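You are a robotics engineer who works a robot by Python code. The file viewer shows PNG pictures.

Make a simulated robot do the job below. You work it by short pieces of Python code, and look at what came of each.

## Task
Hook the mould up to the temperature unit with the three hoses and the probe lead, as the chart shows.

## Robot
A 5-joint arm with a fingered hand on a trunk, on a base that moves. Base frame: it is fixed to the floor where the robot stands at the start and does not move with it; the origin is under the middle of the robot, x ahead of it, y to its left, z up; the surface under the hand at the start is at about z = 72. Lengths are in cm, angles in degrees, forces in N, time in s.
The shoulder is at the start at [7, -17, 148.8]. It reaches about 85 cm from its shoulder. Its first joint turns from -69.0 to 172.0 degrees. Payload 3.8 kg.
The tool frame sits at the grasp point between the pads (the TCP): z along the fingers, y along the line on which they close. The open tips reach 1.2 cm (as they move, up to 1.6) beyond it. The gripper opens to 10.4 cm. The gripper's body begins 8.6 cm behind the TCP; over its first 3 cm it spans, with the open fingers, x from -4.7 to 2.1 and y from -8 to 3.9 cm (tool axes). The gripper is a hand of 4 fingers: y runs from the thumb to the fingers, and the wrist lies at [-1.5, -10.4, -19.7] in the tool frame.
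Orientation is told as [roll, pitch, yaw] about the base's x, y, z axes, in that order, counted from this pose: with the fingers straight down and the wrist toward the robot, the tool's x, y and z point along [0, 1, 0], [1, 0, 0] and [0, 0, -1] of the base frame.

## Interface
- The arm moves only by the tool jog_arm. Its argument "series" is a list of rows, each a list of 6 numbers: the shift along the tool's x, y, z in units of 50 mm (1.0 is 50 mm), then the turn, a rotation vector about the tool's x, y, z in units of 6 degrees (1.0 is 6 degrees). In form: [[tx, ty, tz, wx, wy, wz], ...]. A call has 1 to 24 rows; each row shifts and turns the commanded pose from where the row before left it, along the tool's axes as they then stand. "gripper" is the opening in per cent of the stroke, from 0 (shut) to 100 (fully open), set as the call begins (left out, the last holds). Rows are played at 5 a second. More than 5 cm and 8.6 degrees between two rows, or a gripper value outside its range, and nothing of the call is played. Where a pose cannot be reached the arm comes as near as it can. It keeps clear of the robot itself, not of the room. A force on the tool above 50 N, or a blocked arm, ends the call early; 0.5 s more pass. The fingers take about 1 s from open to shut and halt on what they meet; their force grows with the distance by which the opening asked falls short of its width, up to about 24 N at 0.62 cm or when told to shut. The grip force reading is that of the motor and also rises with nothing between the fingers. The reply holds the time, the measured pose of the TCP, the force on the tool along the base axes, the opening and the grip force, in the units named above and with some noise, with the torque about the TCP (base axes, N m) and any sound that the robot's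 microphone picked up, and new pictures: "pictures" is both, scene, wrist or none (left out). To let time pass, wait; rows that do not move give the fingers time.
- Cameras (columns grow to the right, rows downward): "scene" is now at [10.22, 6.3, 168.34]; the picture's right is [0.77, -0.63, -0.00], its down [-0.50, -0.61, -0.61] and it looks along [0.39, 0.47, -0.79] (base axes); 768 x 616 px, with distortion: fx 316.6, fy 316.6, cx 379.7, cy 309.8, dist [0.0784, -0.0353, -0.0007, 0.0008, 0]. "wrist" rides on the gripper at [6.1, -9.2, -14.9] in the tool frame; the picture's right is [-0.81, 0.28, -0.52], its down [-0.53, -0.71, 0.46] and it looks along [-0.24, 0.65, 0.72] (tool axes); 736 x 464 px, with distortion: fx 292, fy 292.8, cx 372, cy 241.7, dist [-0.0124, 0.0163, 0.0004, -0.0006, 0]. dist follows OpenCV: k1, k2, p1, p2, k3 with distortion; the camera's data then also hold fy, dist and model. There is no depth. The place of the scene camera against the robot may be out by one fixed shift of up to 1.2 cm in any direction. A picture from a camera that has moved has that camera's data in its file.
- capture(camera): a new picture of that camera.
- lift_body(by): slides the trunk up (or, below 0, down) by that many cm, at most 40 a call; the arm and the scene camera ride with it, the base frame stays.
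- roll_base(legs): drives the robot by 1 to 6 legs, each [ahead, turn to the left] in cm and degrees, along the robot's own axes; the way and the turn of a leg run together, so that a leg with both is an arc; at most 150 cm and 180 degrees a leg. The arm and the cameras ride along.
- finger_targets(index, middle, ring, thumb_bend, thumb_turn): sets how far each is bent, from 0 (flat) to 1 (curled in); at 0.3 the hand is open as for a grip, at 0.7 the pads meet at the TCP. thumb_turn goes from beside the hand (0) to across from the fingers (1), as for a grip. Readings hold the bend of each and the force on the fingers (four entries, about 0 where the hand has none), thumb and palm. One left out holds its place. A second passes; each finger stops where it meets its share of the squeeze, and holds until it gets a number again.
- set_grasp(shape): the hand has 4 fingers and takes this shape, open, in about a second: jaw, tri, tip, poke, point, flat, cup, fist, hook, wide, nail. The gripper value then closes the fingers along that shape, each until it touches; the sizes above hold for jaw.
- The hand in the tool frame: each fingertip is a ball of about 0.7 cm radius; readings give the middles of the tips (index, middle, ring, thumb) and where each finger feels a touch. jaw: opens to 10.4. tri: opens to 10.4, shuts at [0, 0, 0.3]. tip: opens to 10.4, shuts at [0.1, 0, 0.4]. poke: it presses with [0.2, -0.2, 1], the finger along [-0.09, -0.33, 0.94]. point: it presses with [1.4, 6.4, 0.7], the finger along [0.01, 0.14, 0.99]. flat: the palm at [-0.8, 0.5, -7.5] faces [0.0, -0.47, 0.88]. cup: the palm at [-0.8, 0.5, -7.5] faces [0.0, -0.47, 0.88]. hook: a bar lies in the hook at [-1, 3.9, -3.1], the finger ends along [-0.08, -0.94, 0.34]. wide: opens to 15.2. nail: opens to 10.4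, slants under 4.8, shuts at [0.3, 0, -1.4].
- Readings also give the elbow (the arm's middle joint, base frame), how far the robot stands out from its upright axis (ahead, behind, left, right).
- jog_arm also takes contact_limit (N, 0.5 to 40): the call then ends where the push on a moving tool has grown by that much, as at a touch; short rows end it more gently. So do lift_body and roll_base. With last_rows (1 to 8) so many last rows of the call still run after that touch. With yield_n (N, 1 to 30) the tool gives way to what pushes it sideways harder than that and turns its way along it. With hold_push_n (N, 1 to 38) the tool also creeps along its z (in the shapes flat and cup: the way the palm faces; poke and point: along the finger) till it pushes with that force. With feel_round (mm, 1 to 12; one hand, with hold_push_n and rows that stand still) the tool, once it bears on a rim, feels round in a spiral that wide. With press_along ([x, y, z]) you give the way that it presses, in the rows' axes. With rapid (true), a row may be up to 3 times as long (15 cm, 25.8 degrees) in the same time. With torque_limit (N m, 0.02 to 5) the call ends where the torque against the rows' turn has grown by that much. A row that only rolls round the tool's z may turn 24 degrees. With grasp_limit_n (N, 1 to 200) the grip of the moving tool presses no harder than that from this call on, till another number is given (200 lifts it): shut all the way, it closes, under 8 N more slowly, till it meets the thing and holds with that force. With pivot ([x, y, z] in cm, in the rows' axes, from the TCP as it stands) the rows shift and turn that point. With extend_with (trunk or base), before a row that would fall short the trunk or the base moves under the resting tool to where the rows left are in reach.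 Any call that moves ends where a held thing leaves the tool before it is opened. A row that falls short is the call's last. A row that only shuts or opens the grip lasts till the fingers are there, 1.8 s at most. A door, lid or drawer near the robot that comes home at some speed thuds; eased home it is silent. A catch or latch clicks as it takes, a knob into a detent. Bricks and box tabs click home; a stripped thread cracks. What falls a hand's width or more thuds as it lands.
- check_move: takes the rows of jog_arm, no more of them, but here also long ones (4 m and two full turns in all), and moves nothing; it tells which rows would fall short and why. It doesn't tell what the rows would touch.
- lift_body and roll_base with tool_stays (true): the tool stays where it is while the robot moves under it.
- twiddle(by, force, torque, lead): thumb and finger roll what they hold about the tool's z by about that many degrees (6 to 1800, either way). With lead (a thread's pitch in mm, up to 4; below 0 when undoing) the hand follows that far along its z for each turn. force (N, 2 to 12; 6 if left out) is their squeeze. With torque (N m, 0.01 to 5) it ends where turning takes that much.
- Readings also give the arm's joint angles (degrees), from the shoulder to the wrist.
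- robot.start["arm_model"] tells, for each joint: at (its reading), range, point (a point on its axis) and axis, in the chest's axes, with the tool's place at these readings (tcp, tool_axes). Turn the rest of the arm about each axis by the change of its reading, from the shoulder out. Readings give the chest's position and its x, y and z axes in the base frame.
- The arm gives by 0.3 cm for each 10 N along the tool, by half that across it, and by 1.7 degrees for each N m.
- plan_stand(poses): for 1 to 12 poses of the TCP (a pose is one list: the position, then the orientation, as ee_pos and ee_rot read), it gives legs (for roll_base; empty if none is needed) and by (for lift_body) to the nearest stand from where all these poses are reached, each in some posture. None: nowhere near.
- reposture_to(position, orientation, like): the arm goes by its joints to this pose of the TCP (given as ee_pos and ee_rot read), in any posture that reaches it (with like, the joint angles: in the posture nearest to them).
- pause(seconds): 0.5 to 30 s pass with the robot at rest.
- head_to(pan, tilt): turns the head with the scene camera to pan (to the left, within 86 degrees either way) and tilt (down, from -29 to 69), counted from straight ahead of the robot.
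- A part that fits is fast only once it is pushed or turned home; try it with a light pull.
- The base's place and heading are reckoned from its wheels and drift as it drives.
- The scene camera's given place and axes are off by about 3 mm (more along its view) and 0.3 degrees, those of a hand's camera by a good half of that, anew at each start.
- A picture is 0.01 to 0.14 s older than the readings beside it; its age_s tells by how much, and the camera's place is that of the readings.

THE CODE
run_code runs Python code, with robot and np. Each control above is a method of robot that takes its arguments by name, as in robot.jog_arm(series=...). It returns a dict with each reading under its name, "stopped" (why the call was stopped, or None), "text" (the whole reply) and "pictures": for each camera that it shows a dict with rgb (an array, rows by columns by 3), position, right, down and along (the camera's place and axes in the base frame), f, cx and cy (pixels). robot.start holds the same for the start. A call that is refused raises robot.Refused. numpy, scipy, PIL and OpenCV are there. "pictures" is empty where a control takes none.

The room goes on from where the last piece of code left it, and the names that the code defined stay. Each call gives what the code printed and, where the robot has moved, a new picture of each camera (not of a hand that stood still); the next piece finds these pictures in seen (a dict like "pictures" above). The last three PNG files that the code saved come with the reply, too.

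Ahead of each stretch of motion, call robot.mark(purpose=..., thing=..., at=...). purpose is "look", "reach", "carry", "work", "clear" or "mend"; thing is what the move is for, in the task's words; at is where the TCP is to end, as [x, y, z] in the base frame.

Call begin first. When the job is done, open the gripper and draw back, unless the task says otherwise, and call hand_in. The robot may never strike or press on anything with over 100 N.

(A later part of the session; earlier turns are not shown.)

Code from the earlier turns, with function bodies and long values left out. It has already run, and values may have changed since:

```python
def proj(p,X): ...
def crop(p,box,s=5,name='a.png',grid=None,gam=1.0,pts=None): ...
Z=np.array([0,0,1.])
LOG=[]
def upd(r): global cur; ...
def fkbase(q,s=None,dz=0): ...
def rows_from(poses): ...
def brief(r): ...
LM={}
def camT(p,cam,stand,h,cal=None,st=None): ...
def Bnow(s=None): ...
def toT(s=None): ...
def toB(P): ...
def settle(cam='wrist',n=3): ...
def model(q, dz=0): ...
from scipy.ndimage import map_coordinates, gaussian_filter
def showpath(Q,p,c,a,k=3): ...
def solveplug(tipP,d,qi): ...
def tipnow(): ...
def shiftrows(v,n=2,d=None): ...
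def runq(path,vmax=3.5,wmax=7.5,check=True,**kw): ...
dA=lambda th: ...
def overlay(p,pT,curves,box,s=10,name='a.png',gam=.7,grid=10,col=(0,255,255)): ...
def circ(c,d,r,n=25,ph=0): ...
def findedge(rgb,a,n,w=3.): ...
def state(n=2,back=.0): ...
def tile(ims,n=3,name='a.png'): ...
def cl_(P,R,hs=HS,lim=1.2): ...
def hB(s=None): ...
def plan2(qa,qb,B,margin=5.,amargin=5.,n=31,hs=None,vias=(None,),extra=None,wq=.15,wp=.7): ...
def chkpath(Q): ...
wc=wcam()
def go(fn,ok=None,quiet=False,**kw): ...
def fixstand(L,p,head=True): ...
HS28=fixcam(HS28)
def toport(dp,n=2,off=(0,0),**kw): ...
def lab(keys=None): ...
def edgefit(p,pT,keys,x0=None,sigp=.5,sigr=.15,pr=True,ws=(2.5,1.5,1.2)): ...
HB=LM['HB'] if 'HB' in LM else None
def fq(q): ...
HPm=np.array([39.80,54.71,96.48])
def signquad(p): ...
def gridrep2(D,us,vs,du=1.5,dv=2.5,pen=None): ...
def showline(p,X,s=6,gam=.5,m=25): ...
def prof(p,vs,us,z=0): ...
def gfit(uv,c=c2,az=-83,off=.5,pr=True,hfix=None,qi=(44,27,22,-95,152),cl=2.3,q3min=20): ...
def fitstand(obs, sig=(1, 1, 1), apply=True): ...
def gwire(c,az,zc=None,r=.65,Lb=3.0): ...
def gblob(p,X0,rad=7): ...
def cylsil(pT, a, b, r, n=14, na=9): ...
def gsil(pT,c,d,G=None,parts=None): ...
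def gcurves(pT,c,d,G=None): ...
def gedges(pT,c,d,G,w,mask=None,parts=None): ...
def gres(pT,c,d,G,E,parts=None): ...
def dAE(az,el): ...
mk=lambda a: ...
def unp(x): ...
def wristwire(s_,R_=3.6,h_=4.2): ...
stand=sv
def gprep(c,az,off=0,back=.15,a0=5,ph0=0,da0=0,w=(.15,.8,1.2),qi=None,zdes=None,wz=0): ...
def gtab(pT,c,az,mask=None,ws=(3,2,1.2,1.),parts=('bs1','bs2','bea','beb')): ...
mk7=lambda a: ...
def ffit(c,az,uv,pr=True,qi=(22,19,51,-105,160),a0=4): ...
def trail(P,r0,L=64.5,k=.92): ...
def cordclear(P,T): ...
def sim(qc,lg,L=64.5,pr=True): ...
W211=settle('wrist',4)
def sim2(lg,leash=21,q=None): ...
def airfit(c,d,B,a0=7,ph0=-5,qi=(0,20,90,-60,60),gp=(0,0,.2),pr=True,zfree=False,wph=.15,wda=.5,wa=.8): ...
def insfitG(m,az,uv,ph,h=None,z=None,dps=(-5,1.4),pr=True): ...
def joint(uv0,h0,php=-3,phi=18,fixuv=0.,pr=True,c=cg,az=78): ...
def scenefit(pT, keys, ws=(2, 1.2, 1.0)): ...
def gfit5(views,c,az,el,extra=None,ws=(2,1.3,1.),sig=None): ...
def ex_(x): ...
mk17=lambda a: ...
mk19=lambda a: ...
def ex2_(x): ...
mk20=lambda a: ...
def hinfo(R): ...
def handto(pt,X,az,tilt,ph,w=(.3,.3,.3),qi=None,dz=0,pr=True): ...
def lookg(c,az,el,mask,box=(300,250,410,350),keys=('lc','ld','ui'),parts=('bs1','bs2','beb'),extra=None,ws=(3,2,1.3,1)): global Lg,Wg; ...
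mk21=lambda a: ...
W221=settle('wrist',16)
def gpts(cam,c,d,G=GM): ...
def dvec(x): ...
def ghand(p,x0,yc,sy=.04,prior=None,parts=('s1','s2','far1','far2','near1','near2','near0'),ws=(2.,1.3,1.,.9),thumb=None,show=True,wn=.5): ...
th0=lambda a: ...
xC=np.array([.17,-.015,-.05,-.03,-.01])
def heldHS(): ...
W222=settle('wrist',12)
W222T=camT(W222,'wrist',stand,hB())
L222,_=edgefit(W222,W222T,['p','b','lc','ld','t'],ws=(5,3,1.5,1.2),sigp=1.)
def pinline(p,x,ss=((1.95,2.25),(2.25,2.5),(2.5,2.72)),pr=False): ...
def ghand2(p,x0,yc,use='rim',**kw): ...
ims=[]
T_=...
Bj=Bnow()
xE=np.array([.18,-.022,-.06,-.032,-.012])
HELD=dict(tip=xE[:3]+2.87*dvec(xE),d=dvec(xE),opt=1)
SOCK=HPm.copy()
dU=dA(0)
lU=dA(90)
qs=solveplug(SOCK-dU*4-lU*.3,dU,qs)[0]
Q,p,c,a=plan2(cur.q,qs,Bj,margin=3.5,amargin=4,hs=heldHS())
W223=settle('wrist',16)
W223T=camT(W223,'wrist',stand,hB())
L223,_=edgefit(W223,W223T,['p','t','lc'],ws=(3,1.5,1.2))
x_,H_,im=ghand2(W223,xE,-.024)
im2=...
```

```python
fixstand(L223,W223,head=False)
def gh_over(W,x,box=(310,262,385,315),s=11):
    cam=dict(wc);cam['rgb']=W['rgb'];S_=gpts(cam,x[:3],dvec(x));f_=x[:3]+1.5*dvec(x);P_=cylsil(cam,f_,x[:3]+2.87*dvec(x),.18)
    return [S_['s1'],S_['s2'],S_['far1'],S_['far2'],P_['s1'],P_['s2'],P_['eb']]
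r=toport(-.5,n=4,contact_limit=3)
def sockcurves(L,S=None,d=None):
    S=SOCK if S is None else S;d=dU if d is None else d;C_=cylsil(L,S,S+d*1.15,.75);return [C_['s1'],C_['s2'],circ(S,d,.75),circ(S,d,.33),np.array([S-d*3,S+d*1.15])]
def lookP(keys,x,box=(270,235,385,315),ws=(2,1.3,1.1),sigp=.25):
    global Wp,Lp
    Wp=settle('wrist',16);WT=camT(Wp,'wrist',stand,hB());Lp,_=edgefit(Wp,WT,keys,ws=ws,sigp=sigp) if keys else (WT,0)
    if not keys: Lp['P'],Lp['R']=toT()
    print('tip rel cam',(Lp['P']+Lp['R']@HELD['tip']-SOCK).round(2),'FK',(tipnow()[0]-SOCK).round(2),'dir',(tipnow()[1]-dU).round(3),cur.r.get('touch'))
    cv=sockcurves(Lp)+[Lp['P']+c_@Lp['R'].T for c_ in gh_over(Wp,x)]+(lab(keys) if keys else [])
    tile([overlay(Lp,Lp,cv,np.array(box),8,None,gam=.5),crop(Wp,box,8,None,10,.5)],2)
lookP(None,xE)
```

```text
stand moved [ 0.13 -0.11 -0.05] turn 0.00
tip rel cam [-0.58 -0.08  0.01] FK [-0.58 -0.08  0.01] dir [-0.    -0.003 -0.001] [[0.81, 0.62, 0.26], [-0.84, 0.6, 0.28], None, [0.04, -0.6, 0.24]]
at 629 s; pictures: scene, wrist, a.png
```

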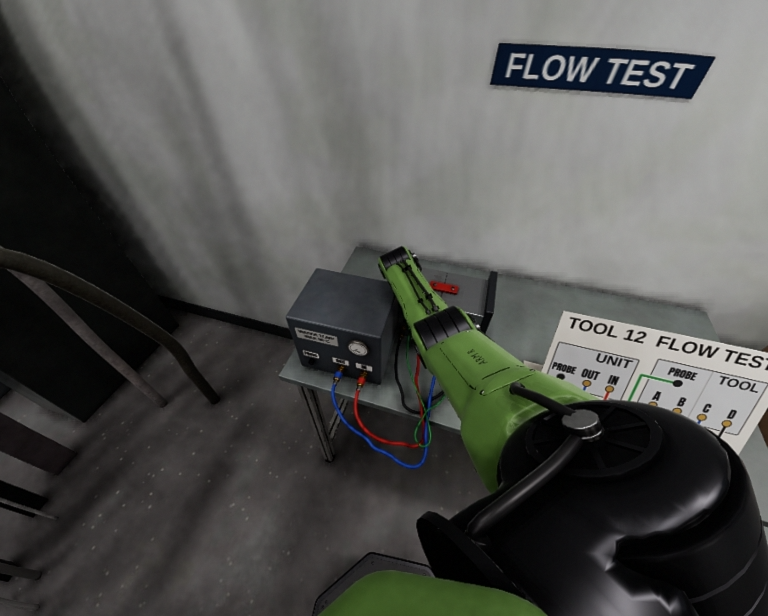

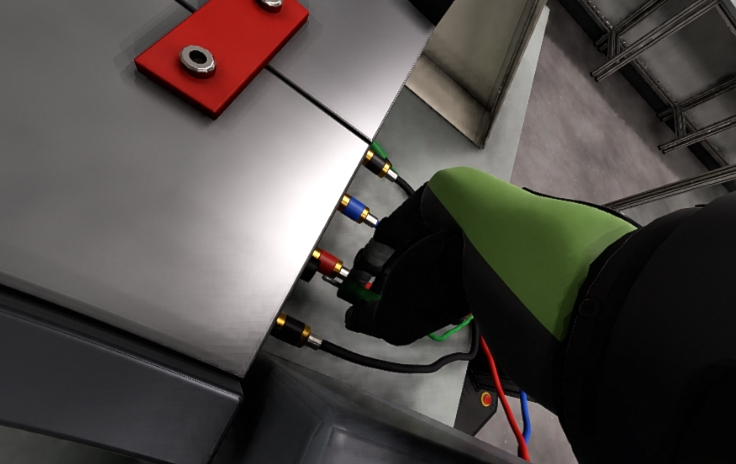

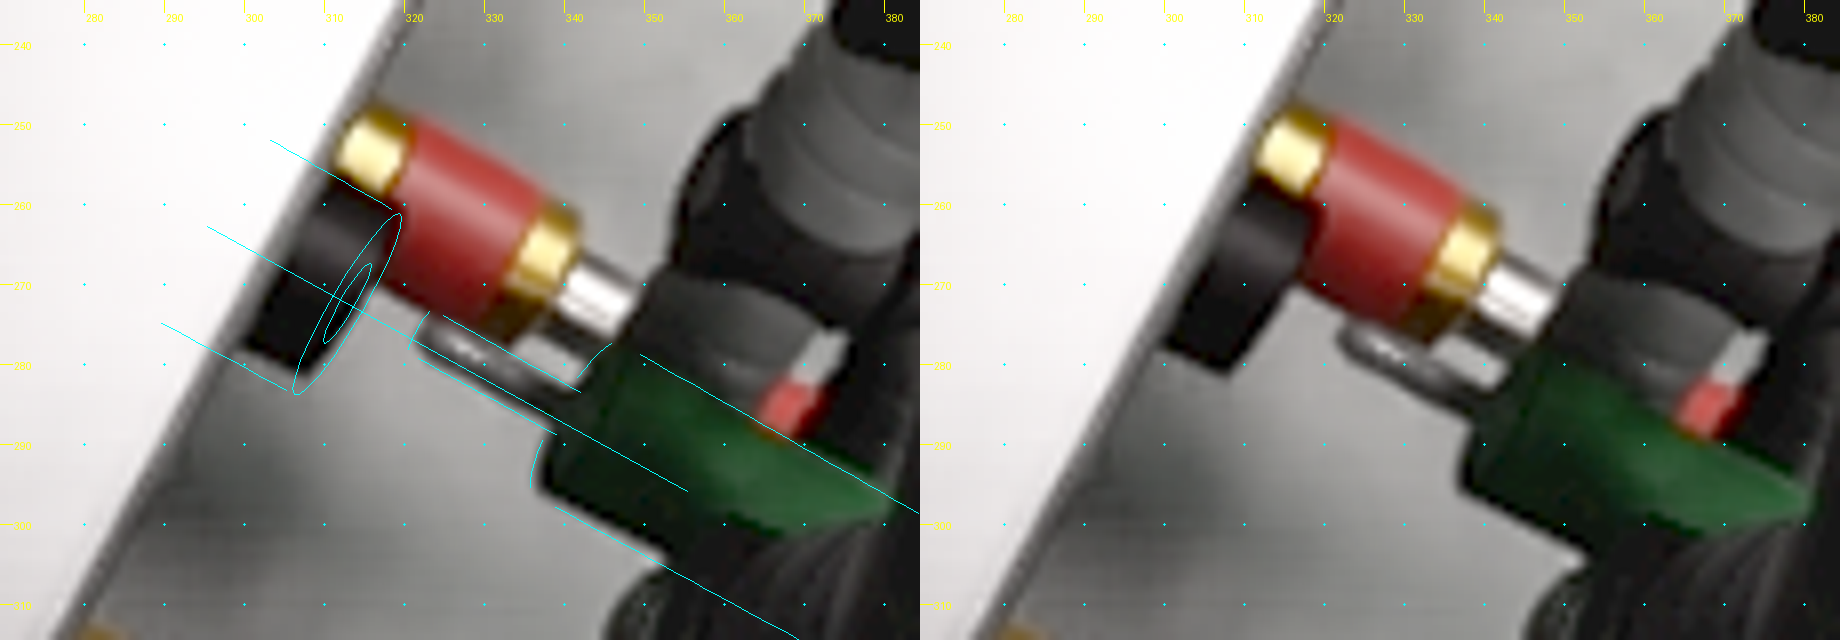

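```python
def sideoff(L,a3,b3,r,which=(1,1),w=2.5):
    C_=cylsil(L,a3,b3,r,10);out=[];ax=proj(L,[a3,b3]);t=ax[1]-ax[0];t/=np.linalg.norm(t);n=np.array([-t[1],t[0]])
    m=(np.array(a3)+b3)/2;sg=np.sign((proj(L,m+lU*.1)-proj(L,m))@n);n=n*sg;sc=(proj(L,m+lU*.1)-proj(L,m))@n*10
    for k in('s1','s2'):
        a=proj(L,C_[k]);uv,st=findedge(L['rgb'],a,np.tile(n,(len(a),1)),w);side=np.sign((a.mean(0)-ax.mean(0))@n);out.append((int(side),round(float(np.median((uv-a)@n))/sc,3),round(float(np.median(st)))))
    return sorted(out)
P,R=Lp['P'],Lp['R'];tp=P+R@HELD['tip'];dd=R@HELD['d']
print('socket',sideoff(Lp,SOCK+dU*.1,SOCK+dU*.45,.72));print('pin',sideoff(Lp,tp-dd*.9,tp-dd*.3,.18,w=1.5));print('body',sideoff(Lp,tp-dd*2.2,tp-dd*1.5,.65,w=1.5))
print('socket in previous picture',sideoff(L223,SOCK+dU*.1,SOCK+dU*.8,.72))
print('tip rel',tp-SOCK)
```

```text
socket [(-1, -0.12, 138), (1, -0.08, 67)]
pin [(-1, 0.022, 92), (1, -0.024, 127)]
body [(-1, -0.005, 4), (1, -0.043, 117)]
socket in previous picture [(-1, -0.128, 127), (1, -0.024, 62)]
tip rel [-0.582 -0.08   0.012]
at 629 s; pictures: none, as the robot has not moved
```

```python
SOCK=HPm+lU*-.09+dU*.0;Pref,Rref=toT()
robot.mark(purpose='work',thing='green probe lead plug into the mould PROBE socket',at=toB(toT()[0]+dU*2.).round(1).tolist())
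r=toport(1.0,n=7,contact_limit=3,ok='force');print(r['stopped'],r.get('heard'));brief(r)
lookP(None,xE)
```

```text
[jog_arm] stopped stopped in row 7: the force on the tool changed by as much as was asked; the commanded pose now lies on the row's line, as far along as the tool got; time_s 630.7; ee_pos [26.52, 58.62, 96.29]; ee_rot [-0.9, 16.2, -81.9]; force [-0.9, -0.7, -0.1]; torque [-0.04, -0.04, 0.0]
finger_gap 0.27; gripper_force 7.6; finger forces [4.2, 4.6, 0.1, 0.0, 9.6, 0.0]
fingertips [[0.9, 0.95, 0.44], [-0.97, 1.12, 0.37], [-2.57, -0.38, -6.57], [-0.13, -1.09, 0.38]]
joint angles [46.4, 24.5, 0.0, 28.9, 0.0, -90.7, 123.8]; chest position [-38.43, 32.19, 145.77]; 
  >> touch: [[0.77, 0.49, 0.05], [-0.93, 0.63, 0.26], -, [-0.08, -0.64, 0.13]]
  >> joints allow a turn about the tool's z of: [0.0, -50.0]
  >> stopped in row 7: the force on the tool changed by as much as was asked; the commanded pose now lies on the row's line, as far along as the tool got
stopped in row 7: the force on the tool changed by as much as was asked; the commanded pose now lies on the row's line, as far along as the tool got None
stopped stopped in row 7: the force on the tool changed by as much as was asked; the commanded pose now lies on the row's line, as far along as the tool got; time_s 630.7; ee_pos [26.52, 58.62, 96.29]; ee_rot [-0.9, 16.2, -81.9]; force [-0.9, -0.7, -0.1]; torque [-0.04, -0.04, 0.0]
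finger_gap 0.27; gripper_force 7.6; finger forces [4.2, 4.6, 0.1, 0.0, 9.6, 0.0]
fingertips [[0.9, 0.95, 0.44], [-0.97, 1.12, 0.37], [-2.57, -0.38, -6.57], [-0.13, -1.09, 0.38]]
joint angles [46.4, 24.5, 0.0, 28.9, 0.0, -90.7, 123.8]; chest position [-38.43, 32.19, 145.77]; 
  >> touch: [[0.77, 0.49, 0.05], [-0.93, 0.63, 0.26], -, [-0.08, -0.64, 0.13]]
  >> joints allow a turn about the tool's z of: [0.0, -50.0]
  >> stopped in row 7: the force on the tool changed by as much as was asked; the commanded pose now lies on the row's line, as far along as the tool got
tip rel cam [ 0.58  0.01 -0.12] FK [ 0.58  0.01 -0.12] dir [-0.    -0.005  0.002] [[0.77, 0.49, 0.05], [-0.93, 0.63, 0.26], None, [-0.08, -0.64, 0.13]]
at 631 s; pictures: scene, wrist, a.png
```

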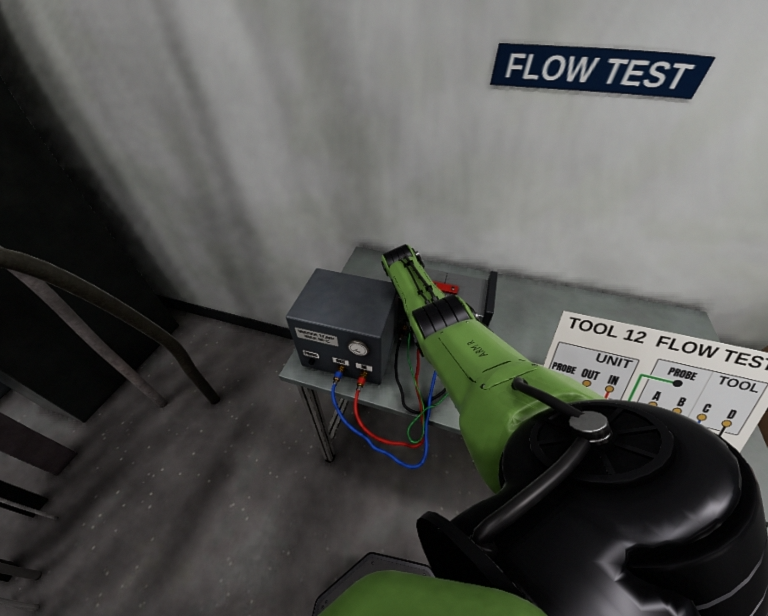

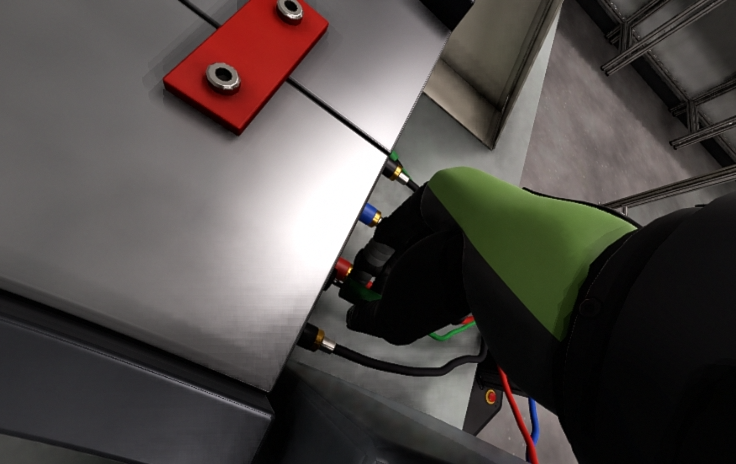

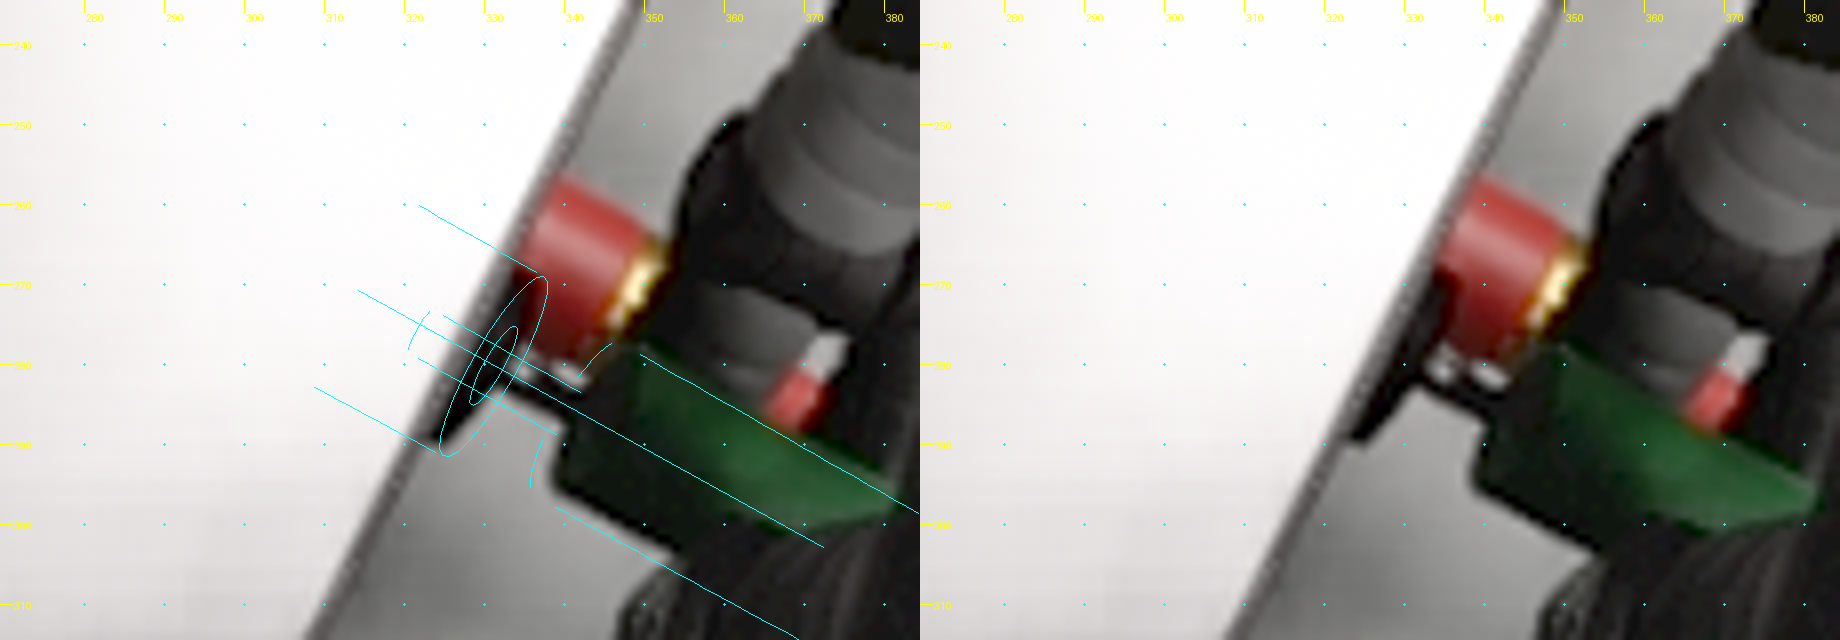

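```python
F,M=state(2)
print(sideoff(Lp,Lp['P']+Lp['R']@(xE[:3]+dvec(xE)*.7),Lp['P']+Lp['R']@(xE[:3]+dvec(xE)*1.2),.65,w=1.5))
```

```text
F [-1.3  0.3 -0.3] M [-0.   -0.01 -0.  ] dTCP [ 0.9   0.14 -0.15] rot [ 1.4 -0.4 -0.1] 
   tips [[0.9, 0.95, 0.44], [-0.97, 1.12, 0.37], [-0.13, -1.09, 0.38]] ff [4.  4.6 0.1 0.  9.4 0. ] touch [[0.81, 0.41, 0.04], [-0.87, 0.59, 0.14], None, [-0.17, -0.59, 0.13]]
[(-1, -0.056, 6), (1, -0.082, 124)]
at 632 s; pictures: scene, wrist
```

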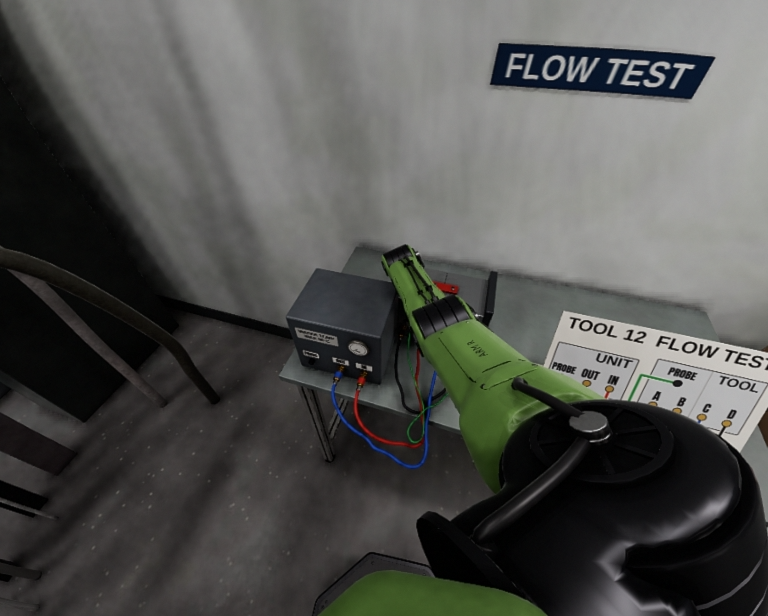

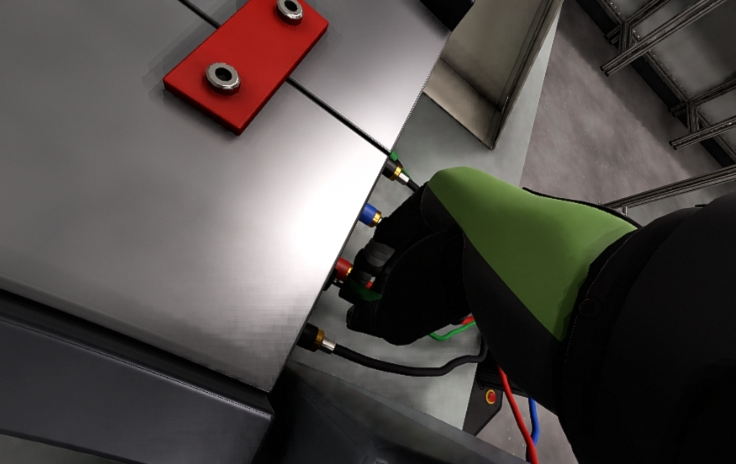

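```python
rows=shiftrows(dU*.95+Z*.06,5,None)
r=go('jog_arm',series=rows,gripper=0,grasp_limit_n=11,contact_limit=7,ok='force')
lookP(None,xE)
```

```text
[jog_arm] stopped stopped in row 5: the force on the tool changed by as much as was asked; the commanded pose now lies on the row's line, as far along as the tool got; time_s 633.7; ee_pos [27.17, 58.62, 96.2]; ee_rot [-1.3, 17.3, -82.0]; force [-3.2, 0.3, 0.4]; torque [-0.03, 0.01, 0.02]
finger_gap 0.17; gripper_force 10.8; finger forces [5.2, 6.1, 0.1, 0.0, 11.8, 0.1]
fingertips [[0.83, 0.92, 0.4], [-0.84, 0.99, 0.42], [-2.57, -0.38, -6.57], [-0.04, -1.04, 0.35]]
joint angles [49.8, 24.8, 0.0, 22.0, 0.0, -86.6, 122.8]; chest position [-38.43, 32.23, 145.73]; 
  >> touch: [[0.88, 0.48, 0.15], [-0.78, 0.57, 0.17], -, [-0.03, -0.6, 0.03]]
  >> joints allow a turn about the tool's z of: [0.0, -40.0]
  >> stopped in row 5: the force on the tool changed by as much as was asked; the commanded pose now lies on the row's line, as far along as the tool got
tip rel cam [ 1.22  0.1  -0.22] FK [ 1.22  0.1  -0.22] dir [-0.    -0.004 -0.003] [[0.88, 0.48, 0.15], [-0.78, 0.57, 0.17], None, [-0.03, -0.6, 0.03]]
at 634 s; pictures: scene, wrist, a.png
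```

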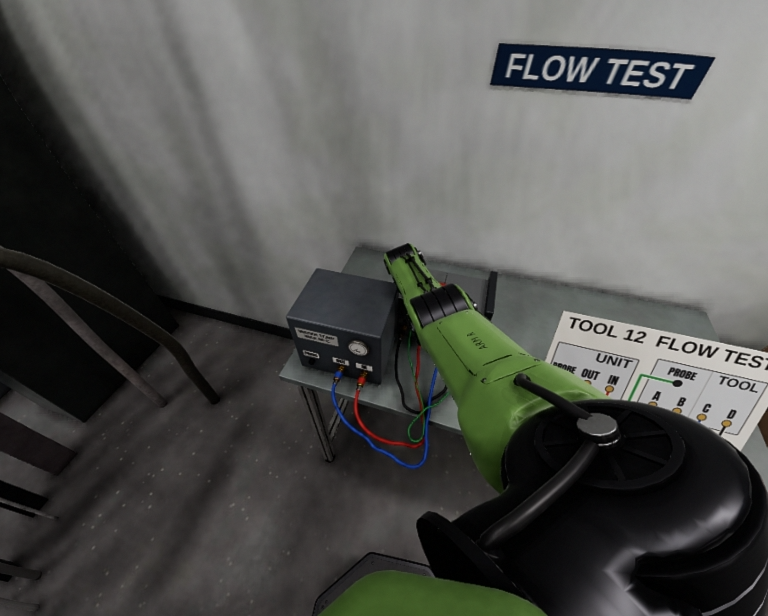

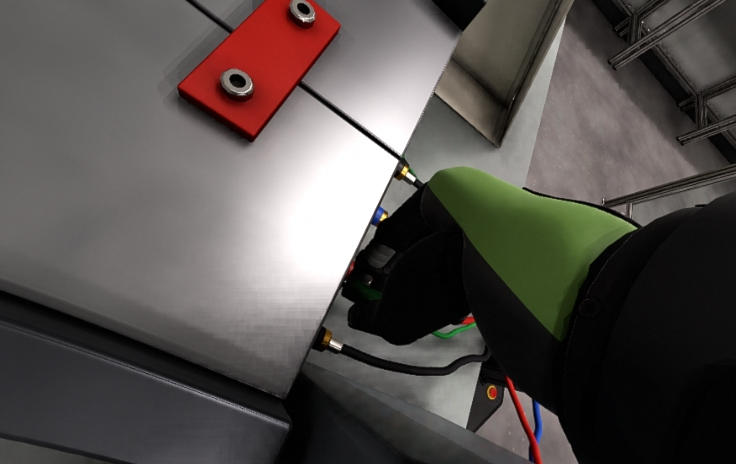

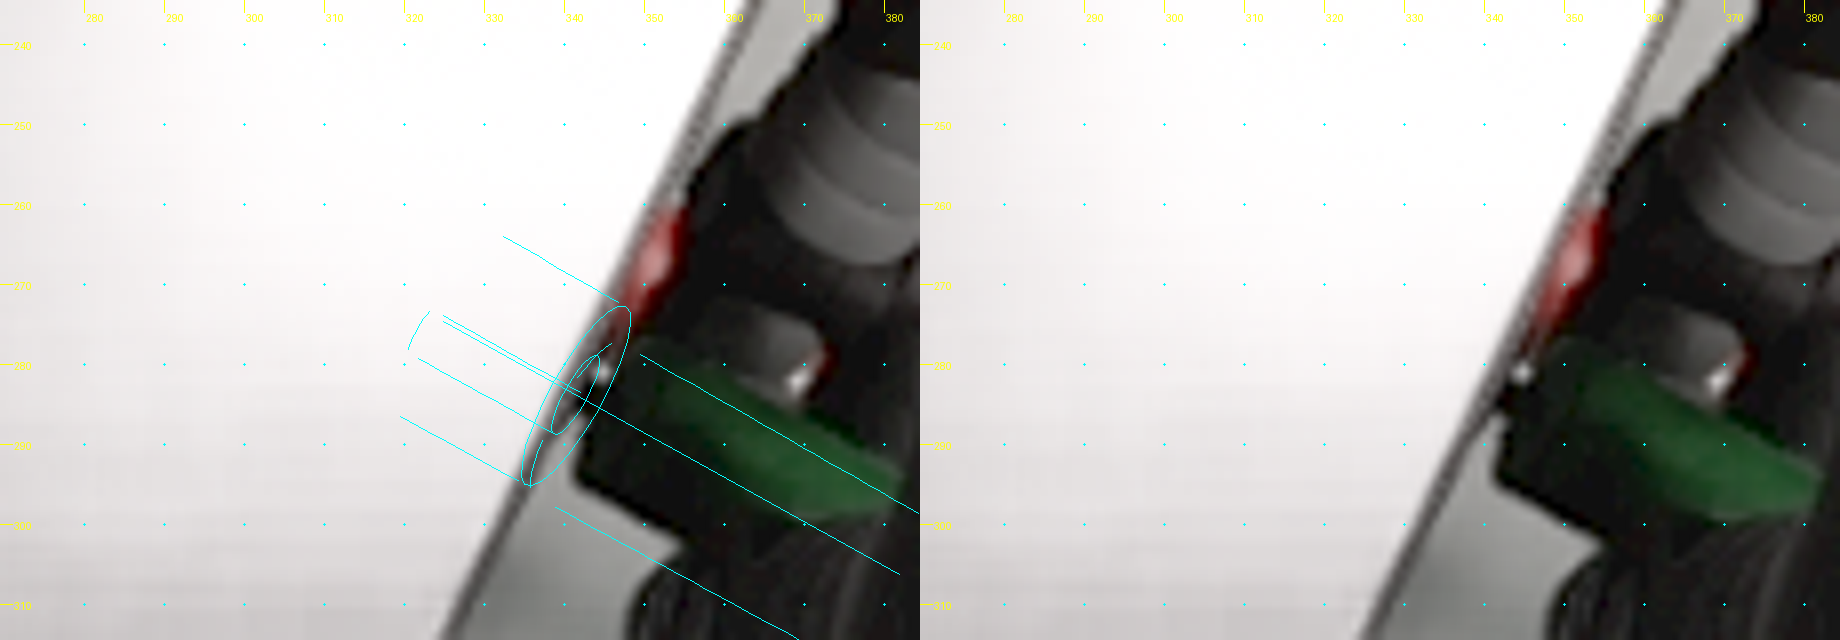

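```python
rows=shiftrows(dU*.1+Z*.25-lU*.12,1,None)
q_save=cur.q
rows+=shiftrows(dU*.75+Z*.1-lU*.05,5,None)
r=go('jog_arm',series=rows,gripper=0,grasp_limit_n=16,contact_limit=10,ok='force')
lookP(None,xE)
```

```text
[jog_arm] stopped stopped in row 6: the force on the tool changed by as much as was asked; the commanded pose now lies on the row's line, as far along as the tool got; time_s 635.7; ee_pos [27.3, 58.67, 96.21]; ee_rot [-2.0, 18.1, -82.3]; force [-5.5, -0.2, 0.2]; torque [0.0, -0.04, 0.0]
finger_gap 0.16; gripper_force 16.2; finger forces [7.0, 8.3, 0.0, 0.0, 15.9, 0.0]
fingertips [[0.85, 0.84, 0.45], [-0.88, 1.05, 0.44], [-2.57, -0.38, -6.57], [-0.21, -0.89, 0.22]]
joint angles [52.7, 25.1, 0.0, 16.3, 0.0, -83.5, 121.7]; chest position [-38.61, 32.23, 145.72]; 
  >> touch: [[0.82, 0.56, -0.1], [-1.03, 0.58, 0.24], -, [-0.13, -0.53, -0.04]]
  >> joints allow a turn about the tool's z of: [0.0, 0.0]
  >> stopped in row 6: the force on the tool changed by as much as was asked; the commanded pose now lies on the row's line, as far along as the tool got
tip rel cam [ 1.29 -0.01 -0.15] FK [ 1.29 -0.01 -0.15] dir [-0.    -0.003 -0.013] [[0.82, 0.56, -0.1], [-1.03, 0.58, 0.24], None, [-0.13, -0.53, -0.04]]
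at 636 s; pictures: scene, wrist, a.png
```

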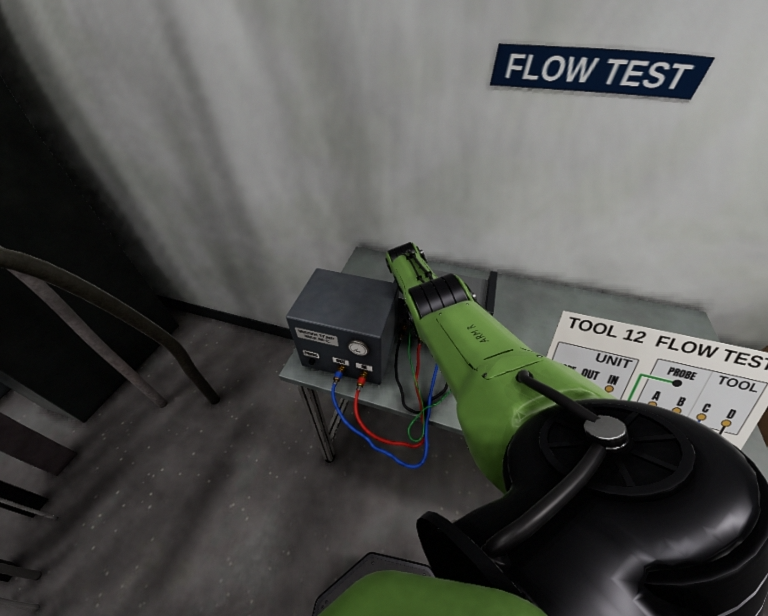

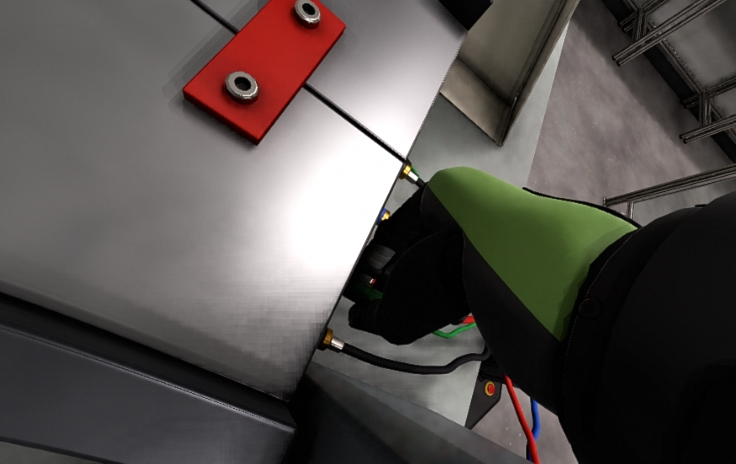

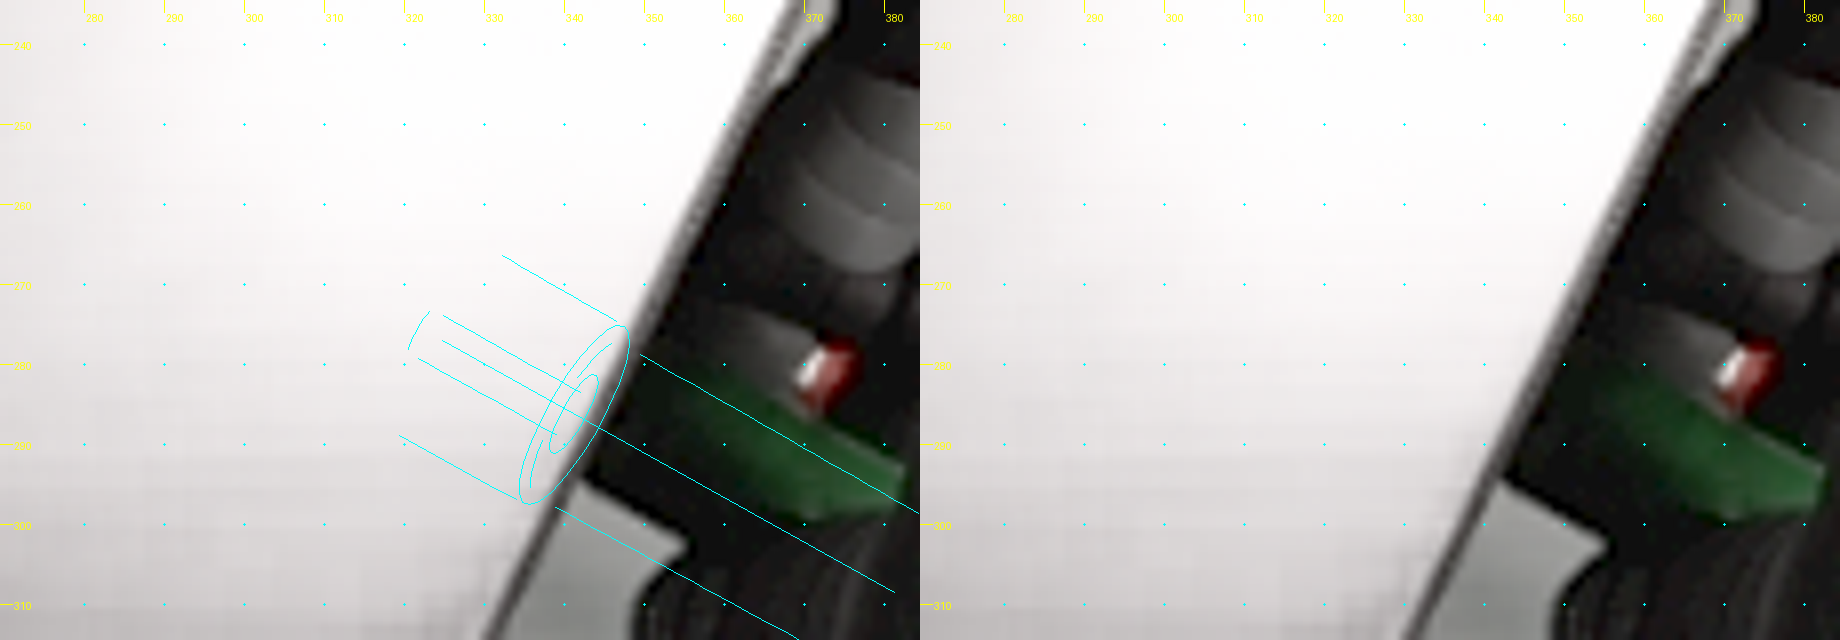

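```python
for i,s_ in enumerate(LOG):
    if 'heard' in s_.r or 'sound' in s_.r['text']:
        print(i,[l for l in s_.r['text'].split('\n') if 'heard' in l or 'sound' in l])
        for j in range(max(0,i-3),i+2): print('     ',j,LOG[j].r['time_s'],LOG[j].P.round(2),LOG[j].r['force'],LOG[j].r['gripper_force'],(LOG[j].r['stopped'] or '')[:40])
print(HB,LM['pTL'])
```

```text
56 ['heard: snap']
      53 87.1 [26.77 46.44 90.2 ] [-19.9, -7.5, -0.7] 13.5 
      54 87.5 [26.6  46.59 90.4 ] [-19.7, -8.3, -1.7] 14.0 
      55 88.5 [26.79 46.58 90.41] [-20.3, -7.6, -1.1] 13.6 
      56 89.0 [26.94 46.63 90.41] [-16.7, -7.7, -2.6] 14.1 
      57 90.0 [27.21 46.7  90.37] [-17.8, -8.7, -1.9] 14.2 
148 ['heard: snap']
      145 219.5 [22.31 63.94 89.46] [-14.7, -5.7, -0.4] 14.2 
      146 220.6 [22.39 63.93 89.63] [-14.3, -5.6, -1.6] 13.7 
      147 221.1 [22.4  63.93 89.63] [-15.3, -5.9, -1.5] 14.3 
      148 222.0 [22.88 63.99 89.59] [-13.1, -6.5, -3.3] 14.4 
      149 222.5 [22.88 63.99 89.59] [-12.4, -7.0, -2.7] 14.1 
202 ['heard: snap']
      199 313.6 [25.87 51.78 89.74] [-14.7, -5.6, 0.7] 14.1 
      200 314.2 [25.8  51.88 89.59] [-19.3, -6.9, 0.4] 14.2 
      201 314.7 [25.87 51.81 89.96] [-19.6, -6.3, 0.5] 13.4 
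      202 315.5 [26.2  52.03 89.78] [-19.9, -8.0, 1.3] 14.5 
      203 316.0 [26.48 51.92 89.82] [-17.7, -5.7, -0.2] 14.0 
262 ['heard: snap']
      259 405.5 [ 1.16 71.11 91.1 ] [-21.9, -10.2, -1.5] 14.1 
      260 406.1 [ 1.18 71.11 91.12] [-20.2, -10.6, -2.1] 13.7 
      261 406.6 [ 1.37 71.3  91.09] [-20.8, -10.6, -1.3] 14.2 
      262 407.3 [ 1.48 71.14 91.29] [-19.1, -9.6, -2.5] 13.5 
      263 407.8 [ 1.59 71.28 91.34] [-19.8, -10.0, -2.2] 13.9 
319 ['heard: snap']
      316 506.1 [ 3.61 63.98 91.1 ] [-15.9, -6.7, 1.2] 13.6 
      317 506.6 [ 3.82 64.13 91.19] [-15.6, -6.8, 0.9] 14.3 
      318 507.5 [ 3.9  64.12 91.17] [-21.3, -9.9, 0.5] 13.8 
      319 508.0 [ 4.23 64.15 91.15] [-18.8, -9.3, 0.7] 13.6 
      320 508.5 [ 4.41 64.19 91.3 ] [-16.5, -9.9, 1.5] 13.7 
340 ['heard: snap']
      337 540.3 [25.42 56.24 89.65] [-22.0, -8.2, 1.7] 14.1 
      338 540.8 [25.45 56.25 89.65] [-22.7, -8.6, 1.9] 13.7 
      339 541.3 [25.6  56.33 89.74] [-23.1, -8.9, 1.7] 14.5 
      340 542.4 [26.05 56.47 89.81] [-16.1, -8.0, -1.2] 14.1 
      341 542.9 [26.05 56.47 89.81] [-15.6, -8.6, -0.3] 14.0 
[39.787 51.693 89.503] [ 40.97   56.891 100.292]
at 636 s; pictures: none, as the robot has not moved
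```

```python
HELD_old=HELD;xN=np.array([.45,-.02,.3,0,.07]);HELD=dict(tip=xN[:3]+2.87*dvec(xN),d=dvec(xN),opt=1)
tipW=SOCK+dU*1.06+Z*.05+lU*.0
for dp in(0,.5,1.):
    q,e,ph=solveplug(tipW+dU*dp,dU,cur.q);P,R=model(q);print(q.round(1),'e %.3f phi %.1f'%(e,ph),(P-toT()[0]).round(2),cl_(P,R,HS28,2))
q=solveplug(tipW,dU,cur.q)[0]
rows=[[0]*6]*3+rows_from([fkbase(cur.q+(q-cur.q)*s_) for s_ in(0,.33,.67,1)])
r=go('jog_arm',series=rows,gripper=0,grasp_limit_n=1)
lookP(None,xN)
```

```text
[ 39.8  24.6  41.4 -93.1 126.3] e 0.000 phi 16.6 [-0.52 -0.09  0.46] {'unit': (1.4, [0.0, -4.4, -5.0]), 'mould': (1.7, [1.1, 3.8, -4.0]), 'probe': (1.1, [0.9, 2.2, 0.4])}
[ 41.1  24.8  39.  -91.6 125.9] e 0.000 phi 17.0 [-0.02 -0.09  0.46] {'unit': (1.5, [0.0, -4.4, -5.0]), 'mould': (1.2, [1.1, 3.8, -4.0]), 'probe': (0.8, [0.9, 2.2, 0.4])}
[ 42.5  25.   36.3 -90.  125.4] e 0.000 phi 17.4 [ 0.48 -0.09  0.46] {'unit': (1.5, [0.0, -4.4, -5.0]), 'mould': (0.7, [1.1, 3.8, -4.0]), 'probe': (0.6, [0.9, 2.2, 0.4])}
[jog_arm] stopped None; time_s 637.4; ee_pos [27.25, 58.53, 96.42]; ee_rot [4.3, 16.8, -79.8]; force [2.7, 1.7, -4.1]; torque [-0.02, 0.02, -0.02]
finger_gap 0.06; gripper_force 0.8; finger forces [2.5, 1.0, 0.1, 0.0, 3.2, 0.0]
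fingertips [[0.9, 1.06, 0.5], [-0.85, 1.01, 0.42], [-2.45, -0.73, -5.77], [0.25, -1.1, 0.46]]
joint angles [40.0, 24.7, 0.0, 40.8, 0.0, -92.4, 126.3]; chest position [-38.17, 32.28, 145.81]; 
  >> touch: [[0.89, 0.52, 0.23], [-0.83, 0.47, 0.24], -, [0.17, -0.57, 0.09]]
  >> joints allow a turn about the tool's z of: [0.0, 0.0]
tip rel cam [ 1.41  0.08 -0.36] FK [ 1.41  0.08 -0.36] dir [-0.    -0.002  0.002] [[0.89, 0.52, 0.23], [-0.83, 0.47, 0.24], None, [0.17, -0.57, 0.09]]
at 637 s; pictures: scene, wrist, a.png
```

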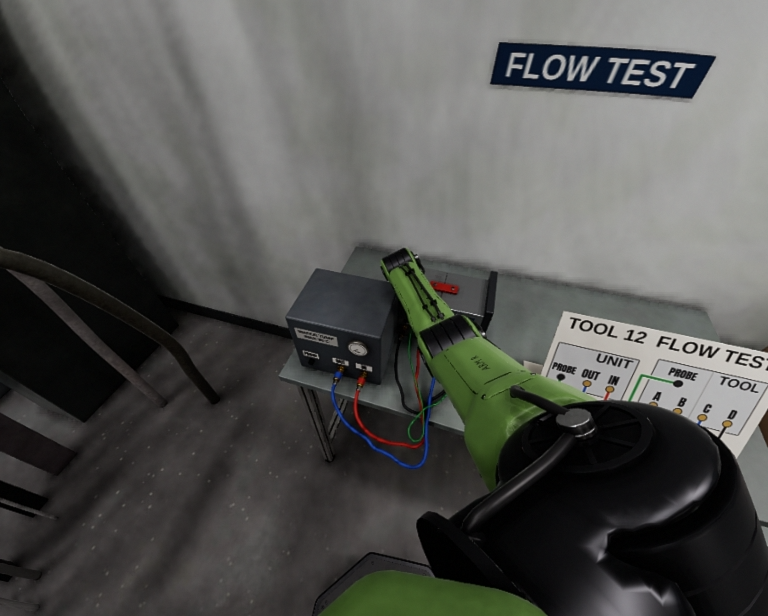

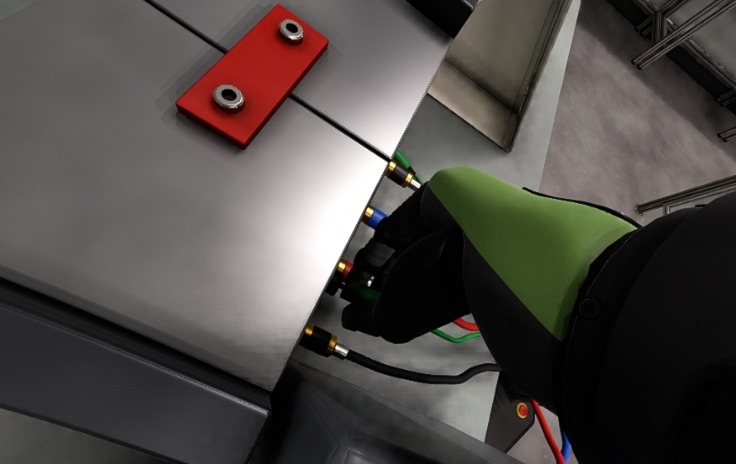

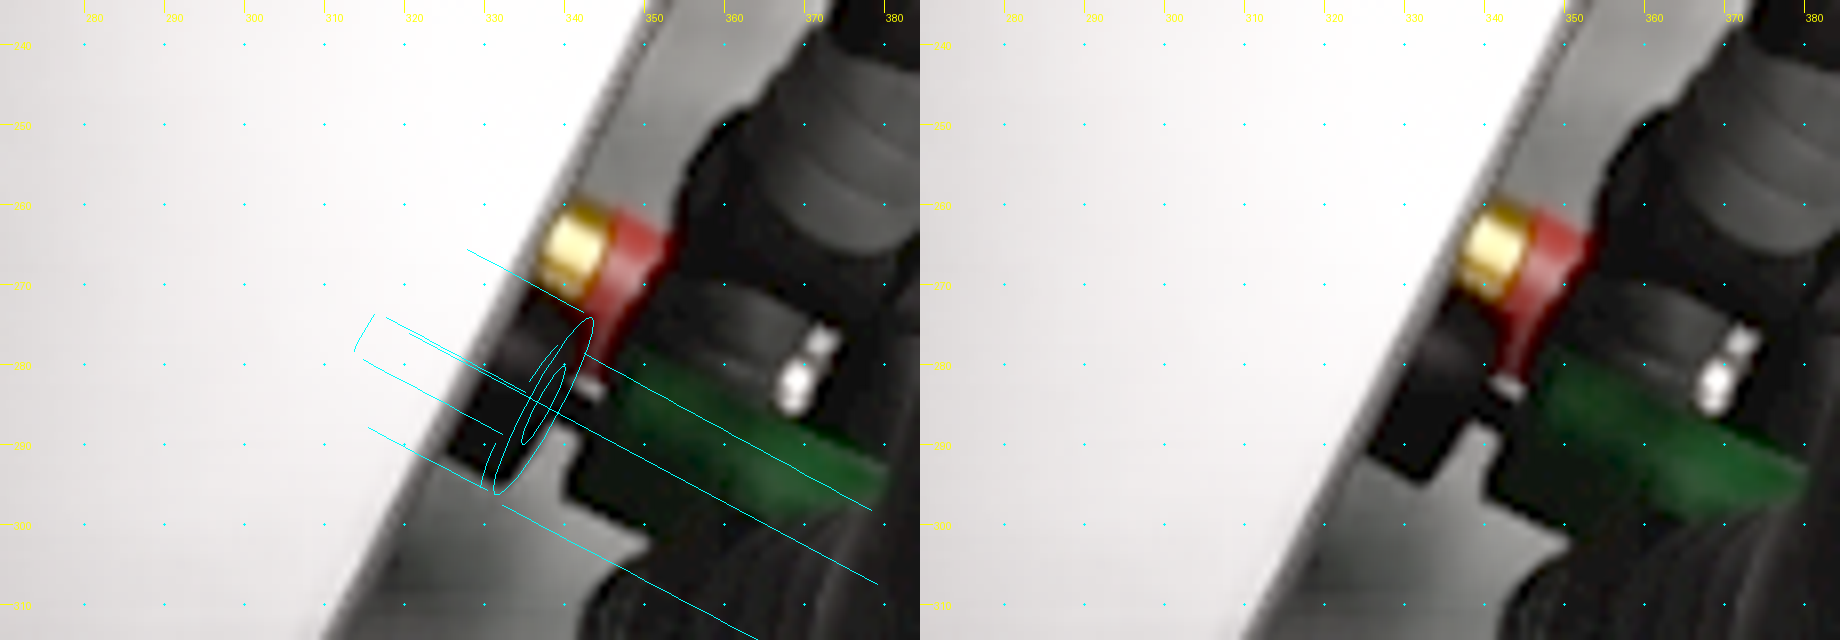

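```python
r=go('jog_arm',series=[[0]*6]*3,gripper=18,grasp_limit_n=8)
lookP(None,xN)
```

```text
[jog_arm] stopped None; time_s 639.4; ee_pos [27.27, 58.53, 96.57]; ee_rot [4.0, 16.9, -79.8]; force [0.1, -0.9, 0.2]; torque [-0.03, 0.02, 0.01]
finger_gap 1.89; gripper_force 0.1; finger forces [0.0, 0.2, 0.1, 0.0, 0.0, 0.1]
fingertips [[0.88, 1.57, 0.45], [-0.9, 1.62, 0.39], [-2.55, -0.72, -5.48], [-0.05, -1.77, 0.34]]
joint angles [40.2, 24.7, 0.0, 40.4, 0.0, -92.3, 126.2]; chest position [-38.4, 32.12, 145.82]; 
  >> mean force: [0.43, 0.57, -0.73]
  >> joints allow a turn about the tool's z of: [0.0, 0.0]
tip rel cam [ 1.38  0.05 -0.22] FK [ 1.38  0.05 -0.22] dir [-0.    -0.     0.001] None
at 639 s; pictures: scene, wrist, a.png
```

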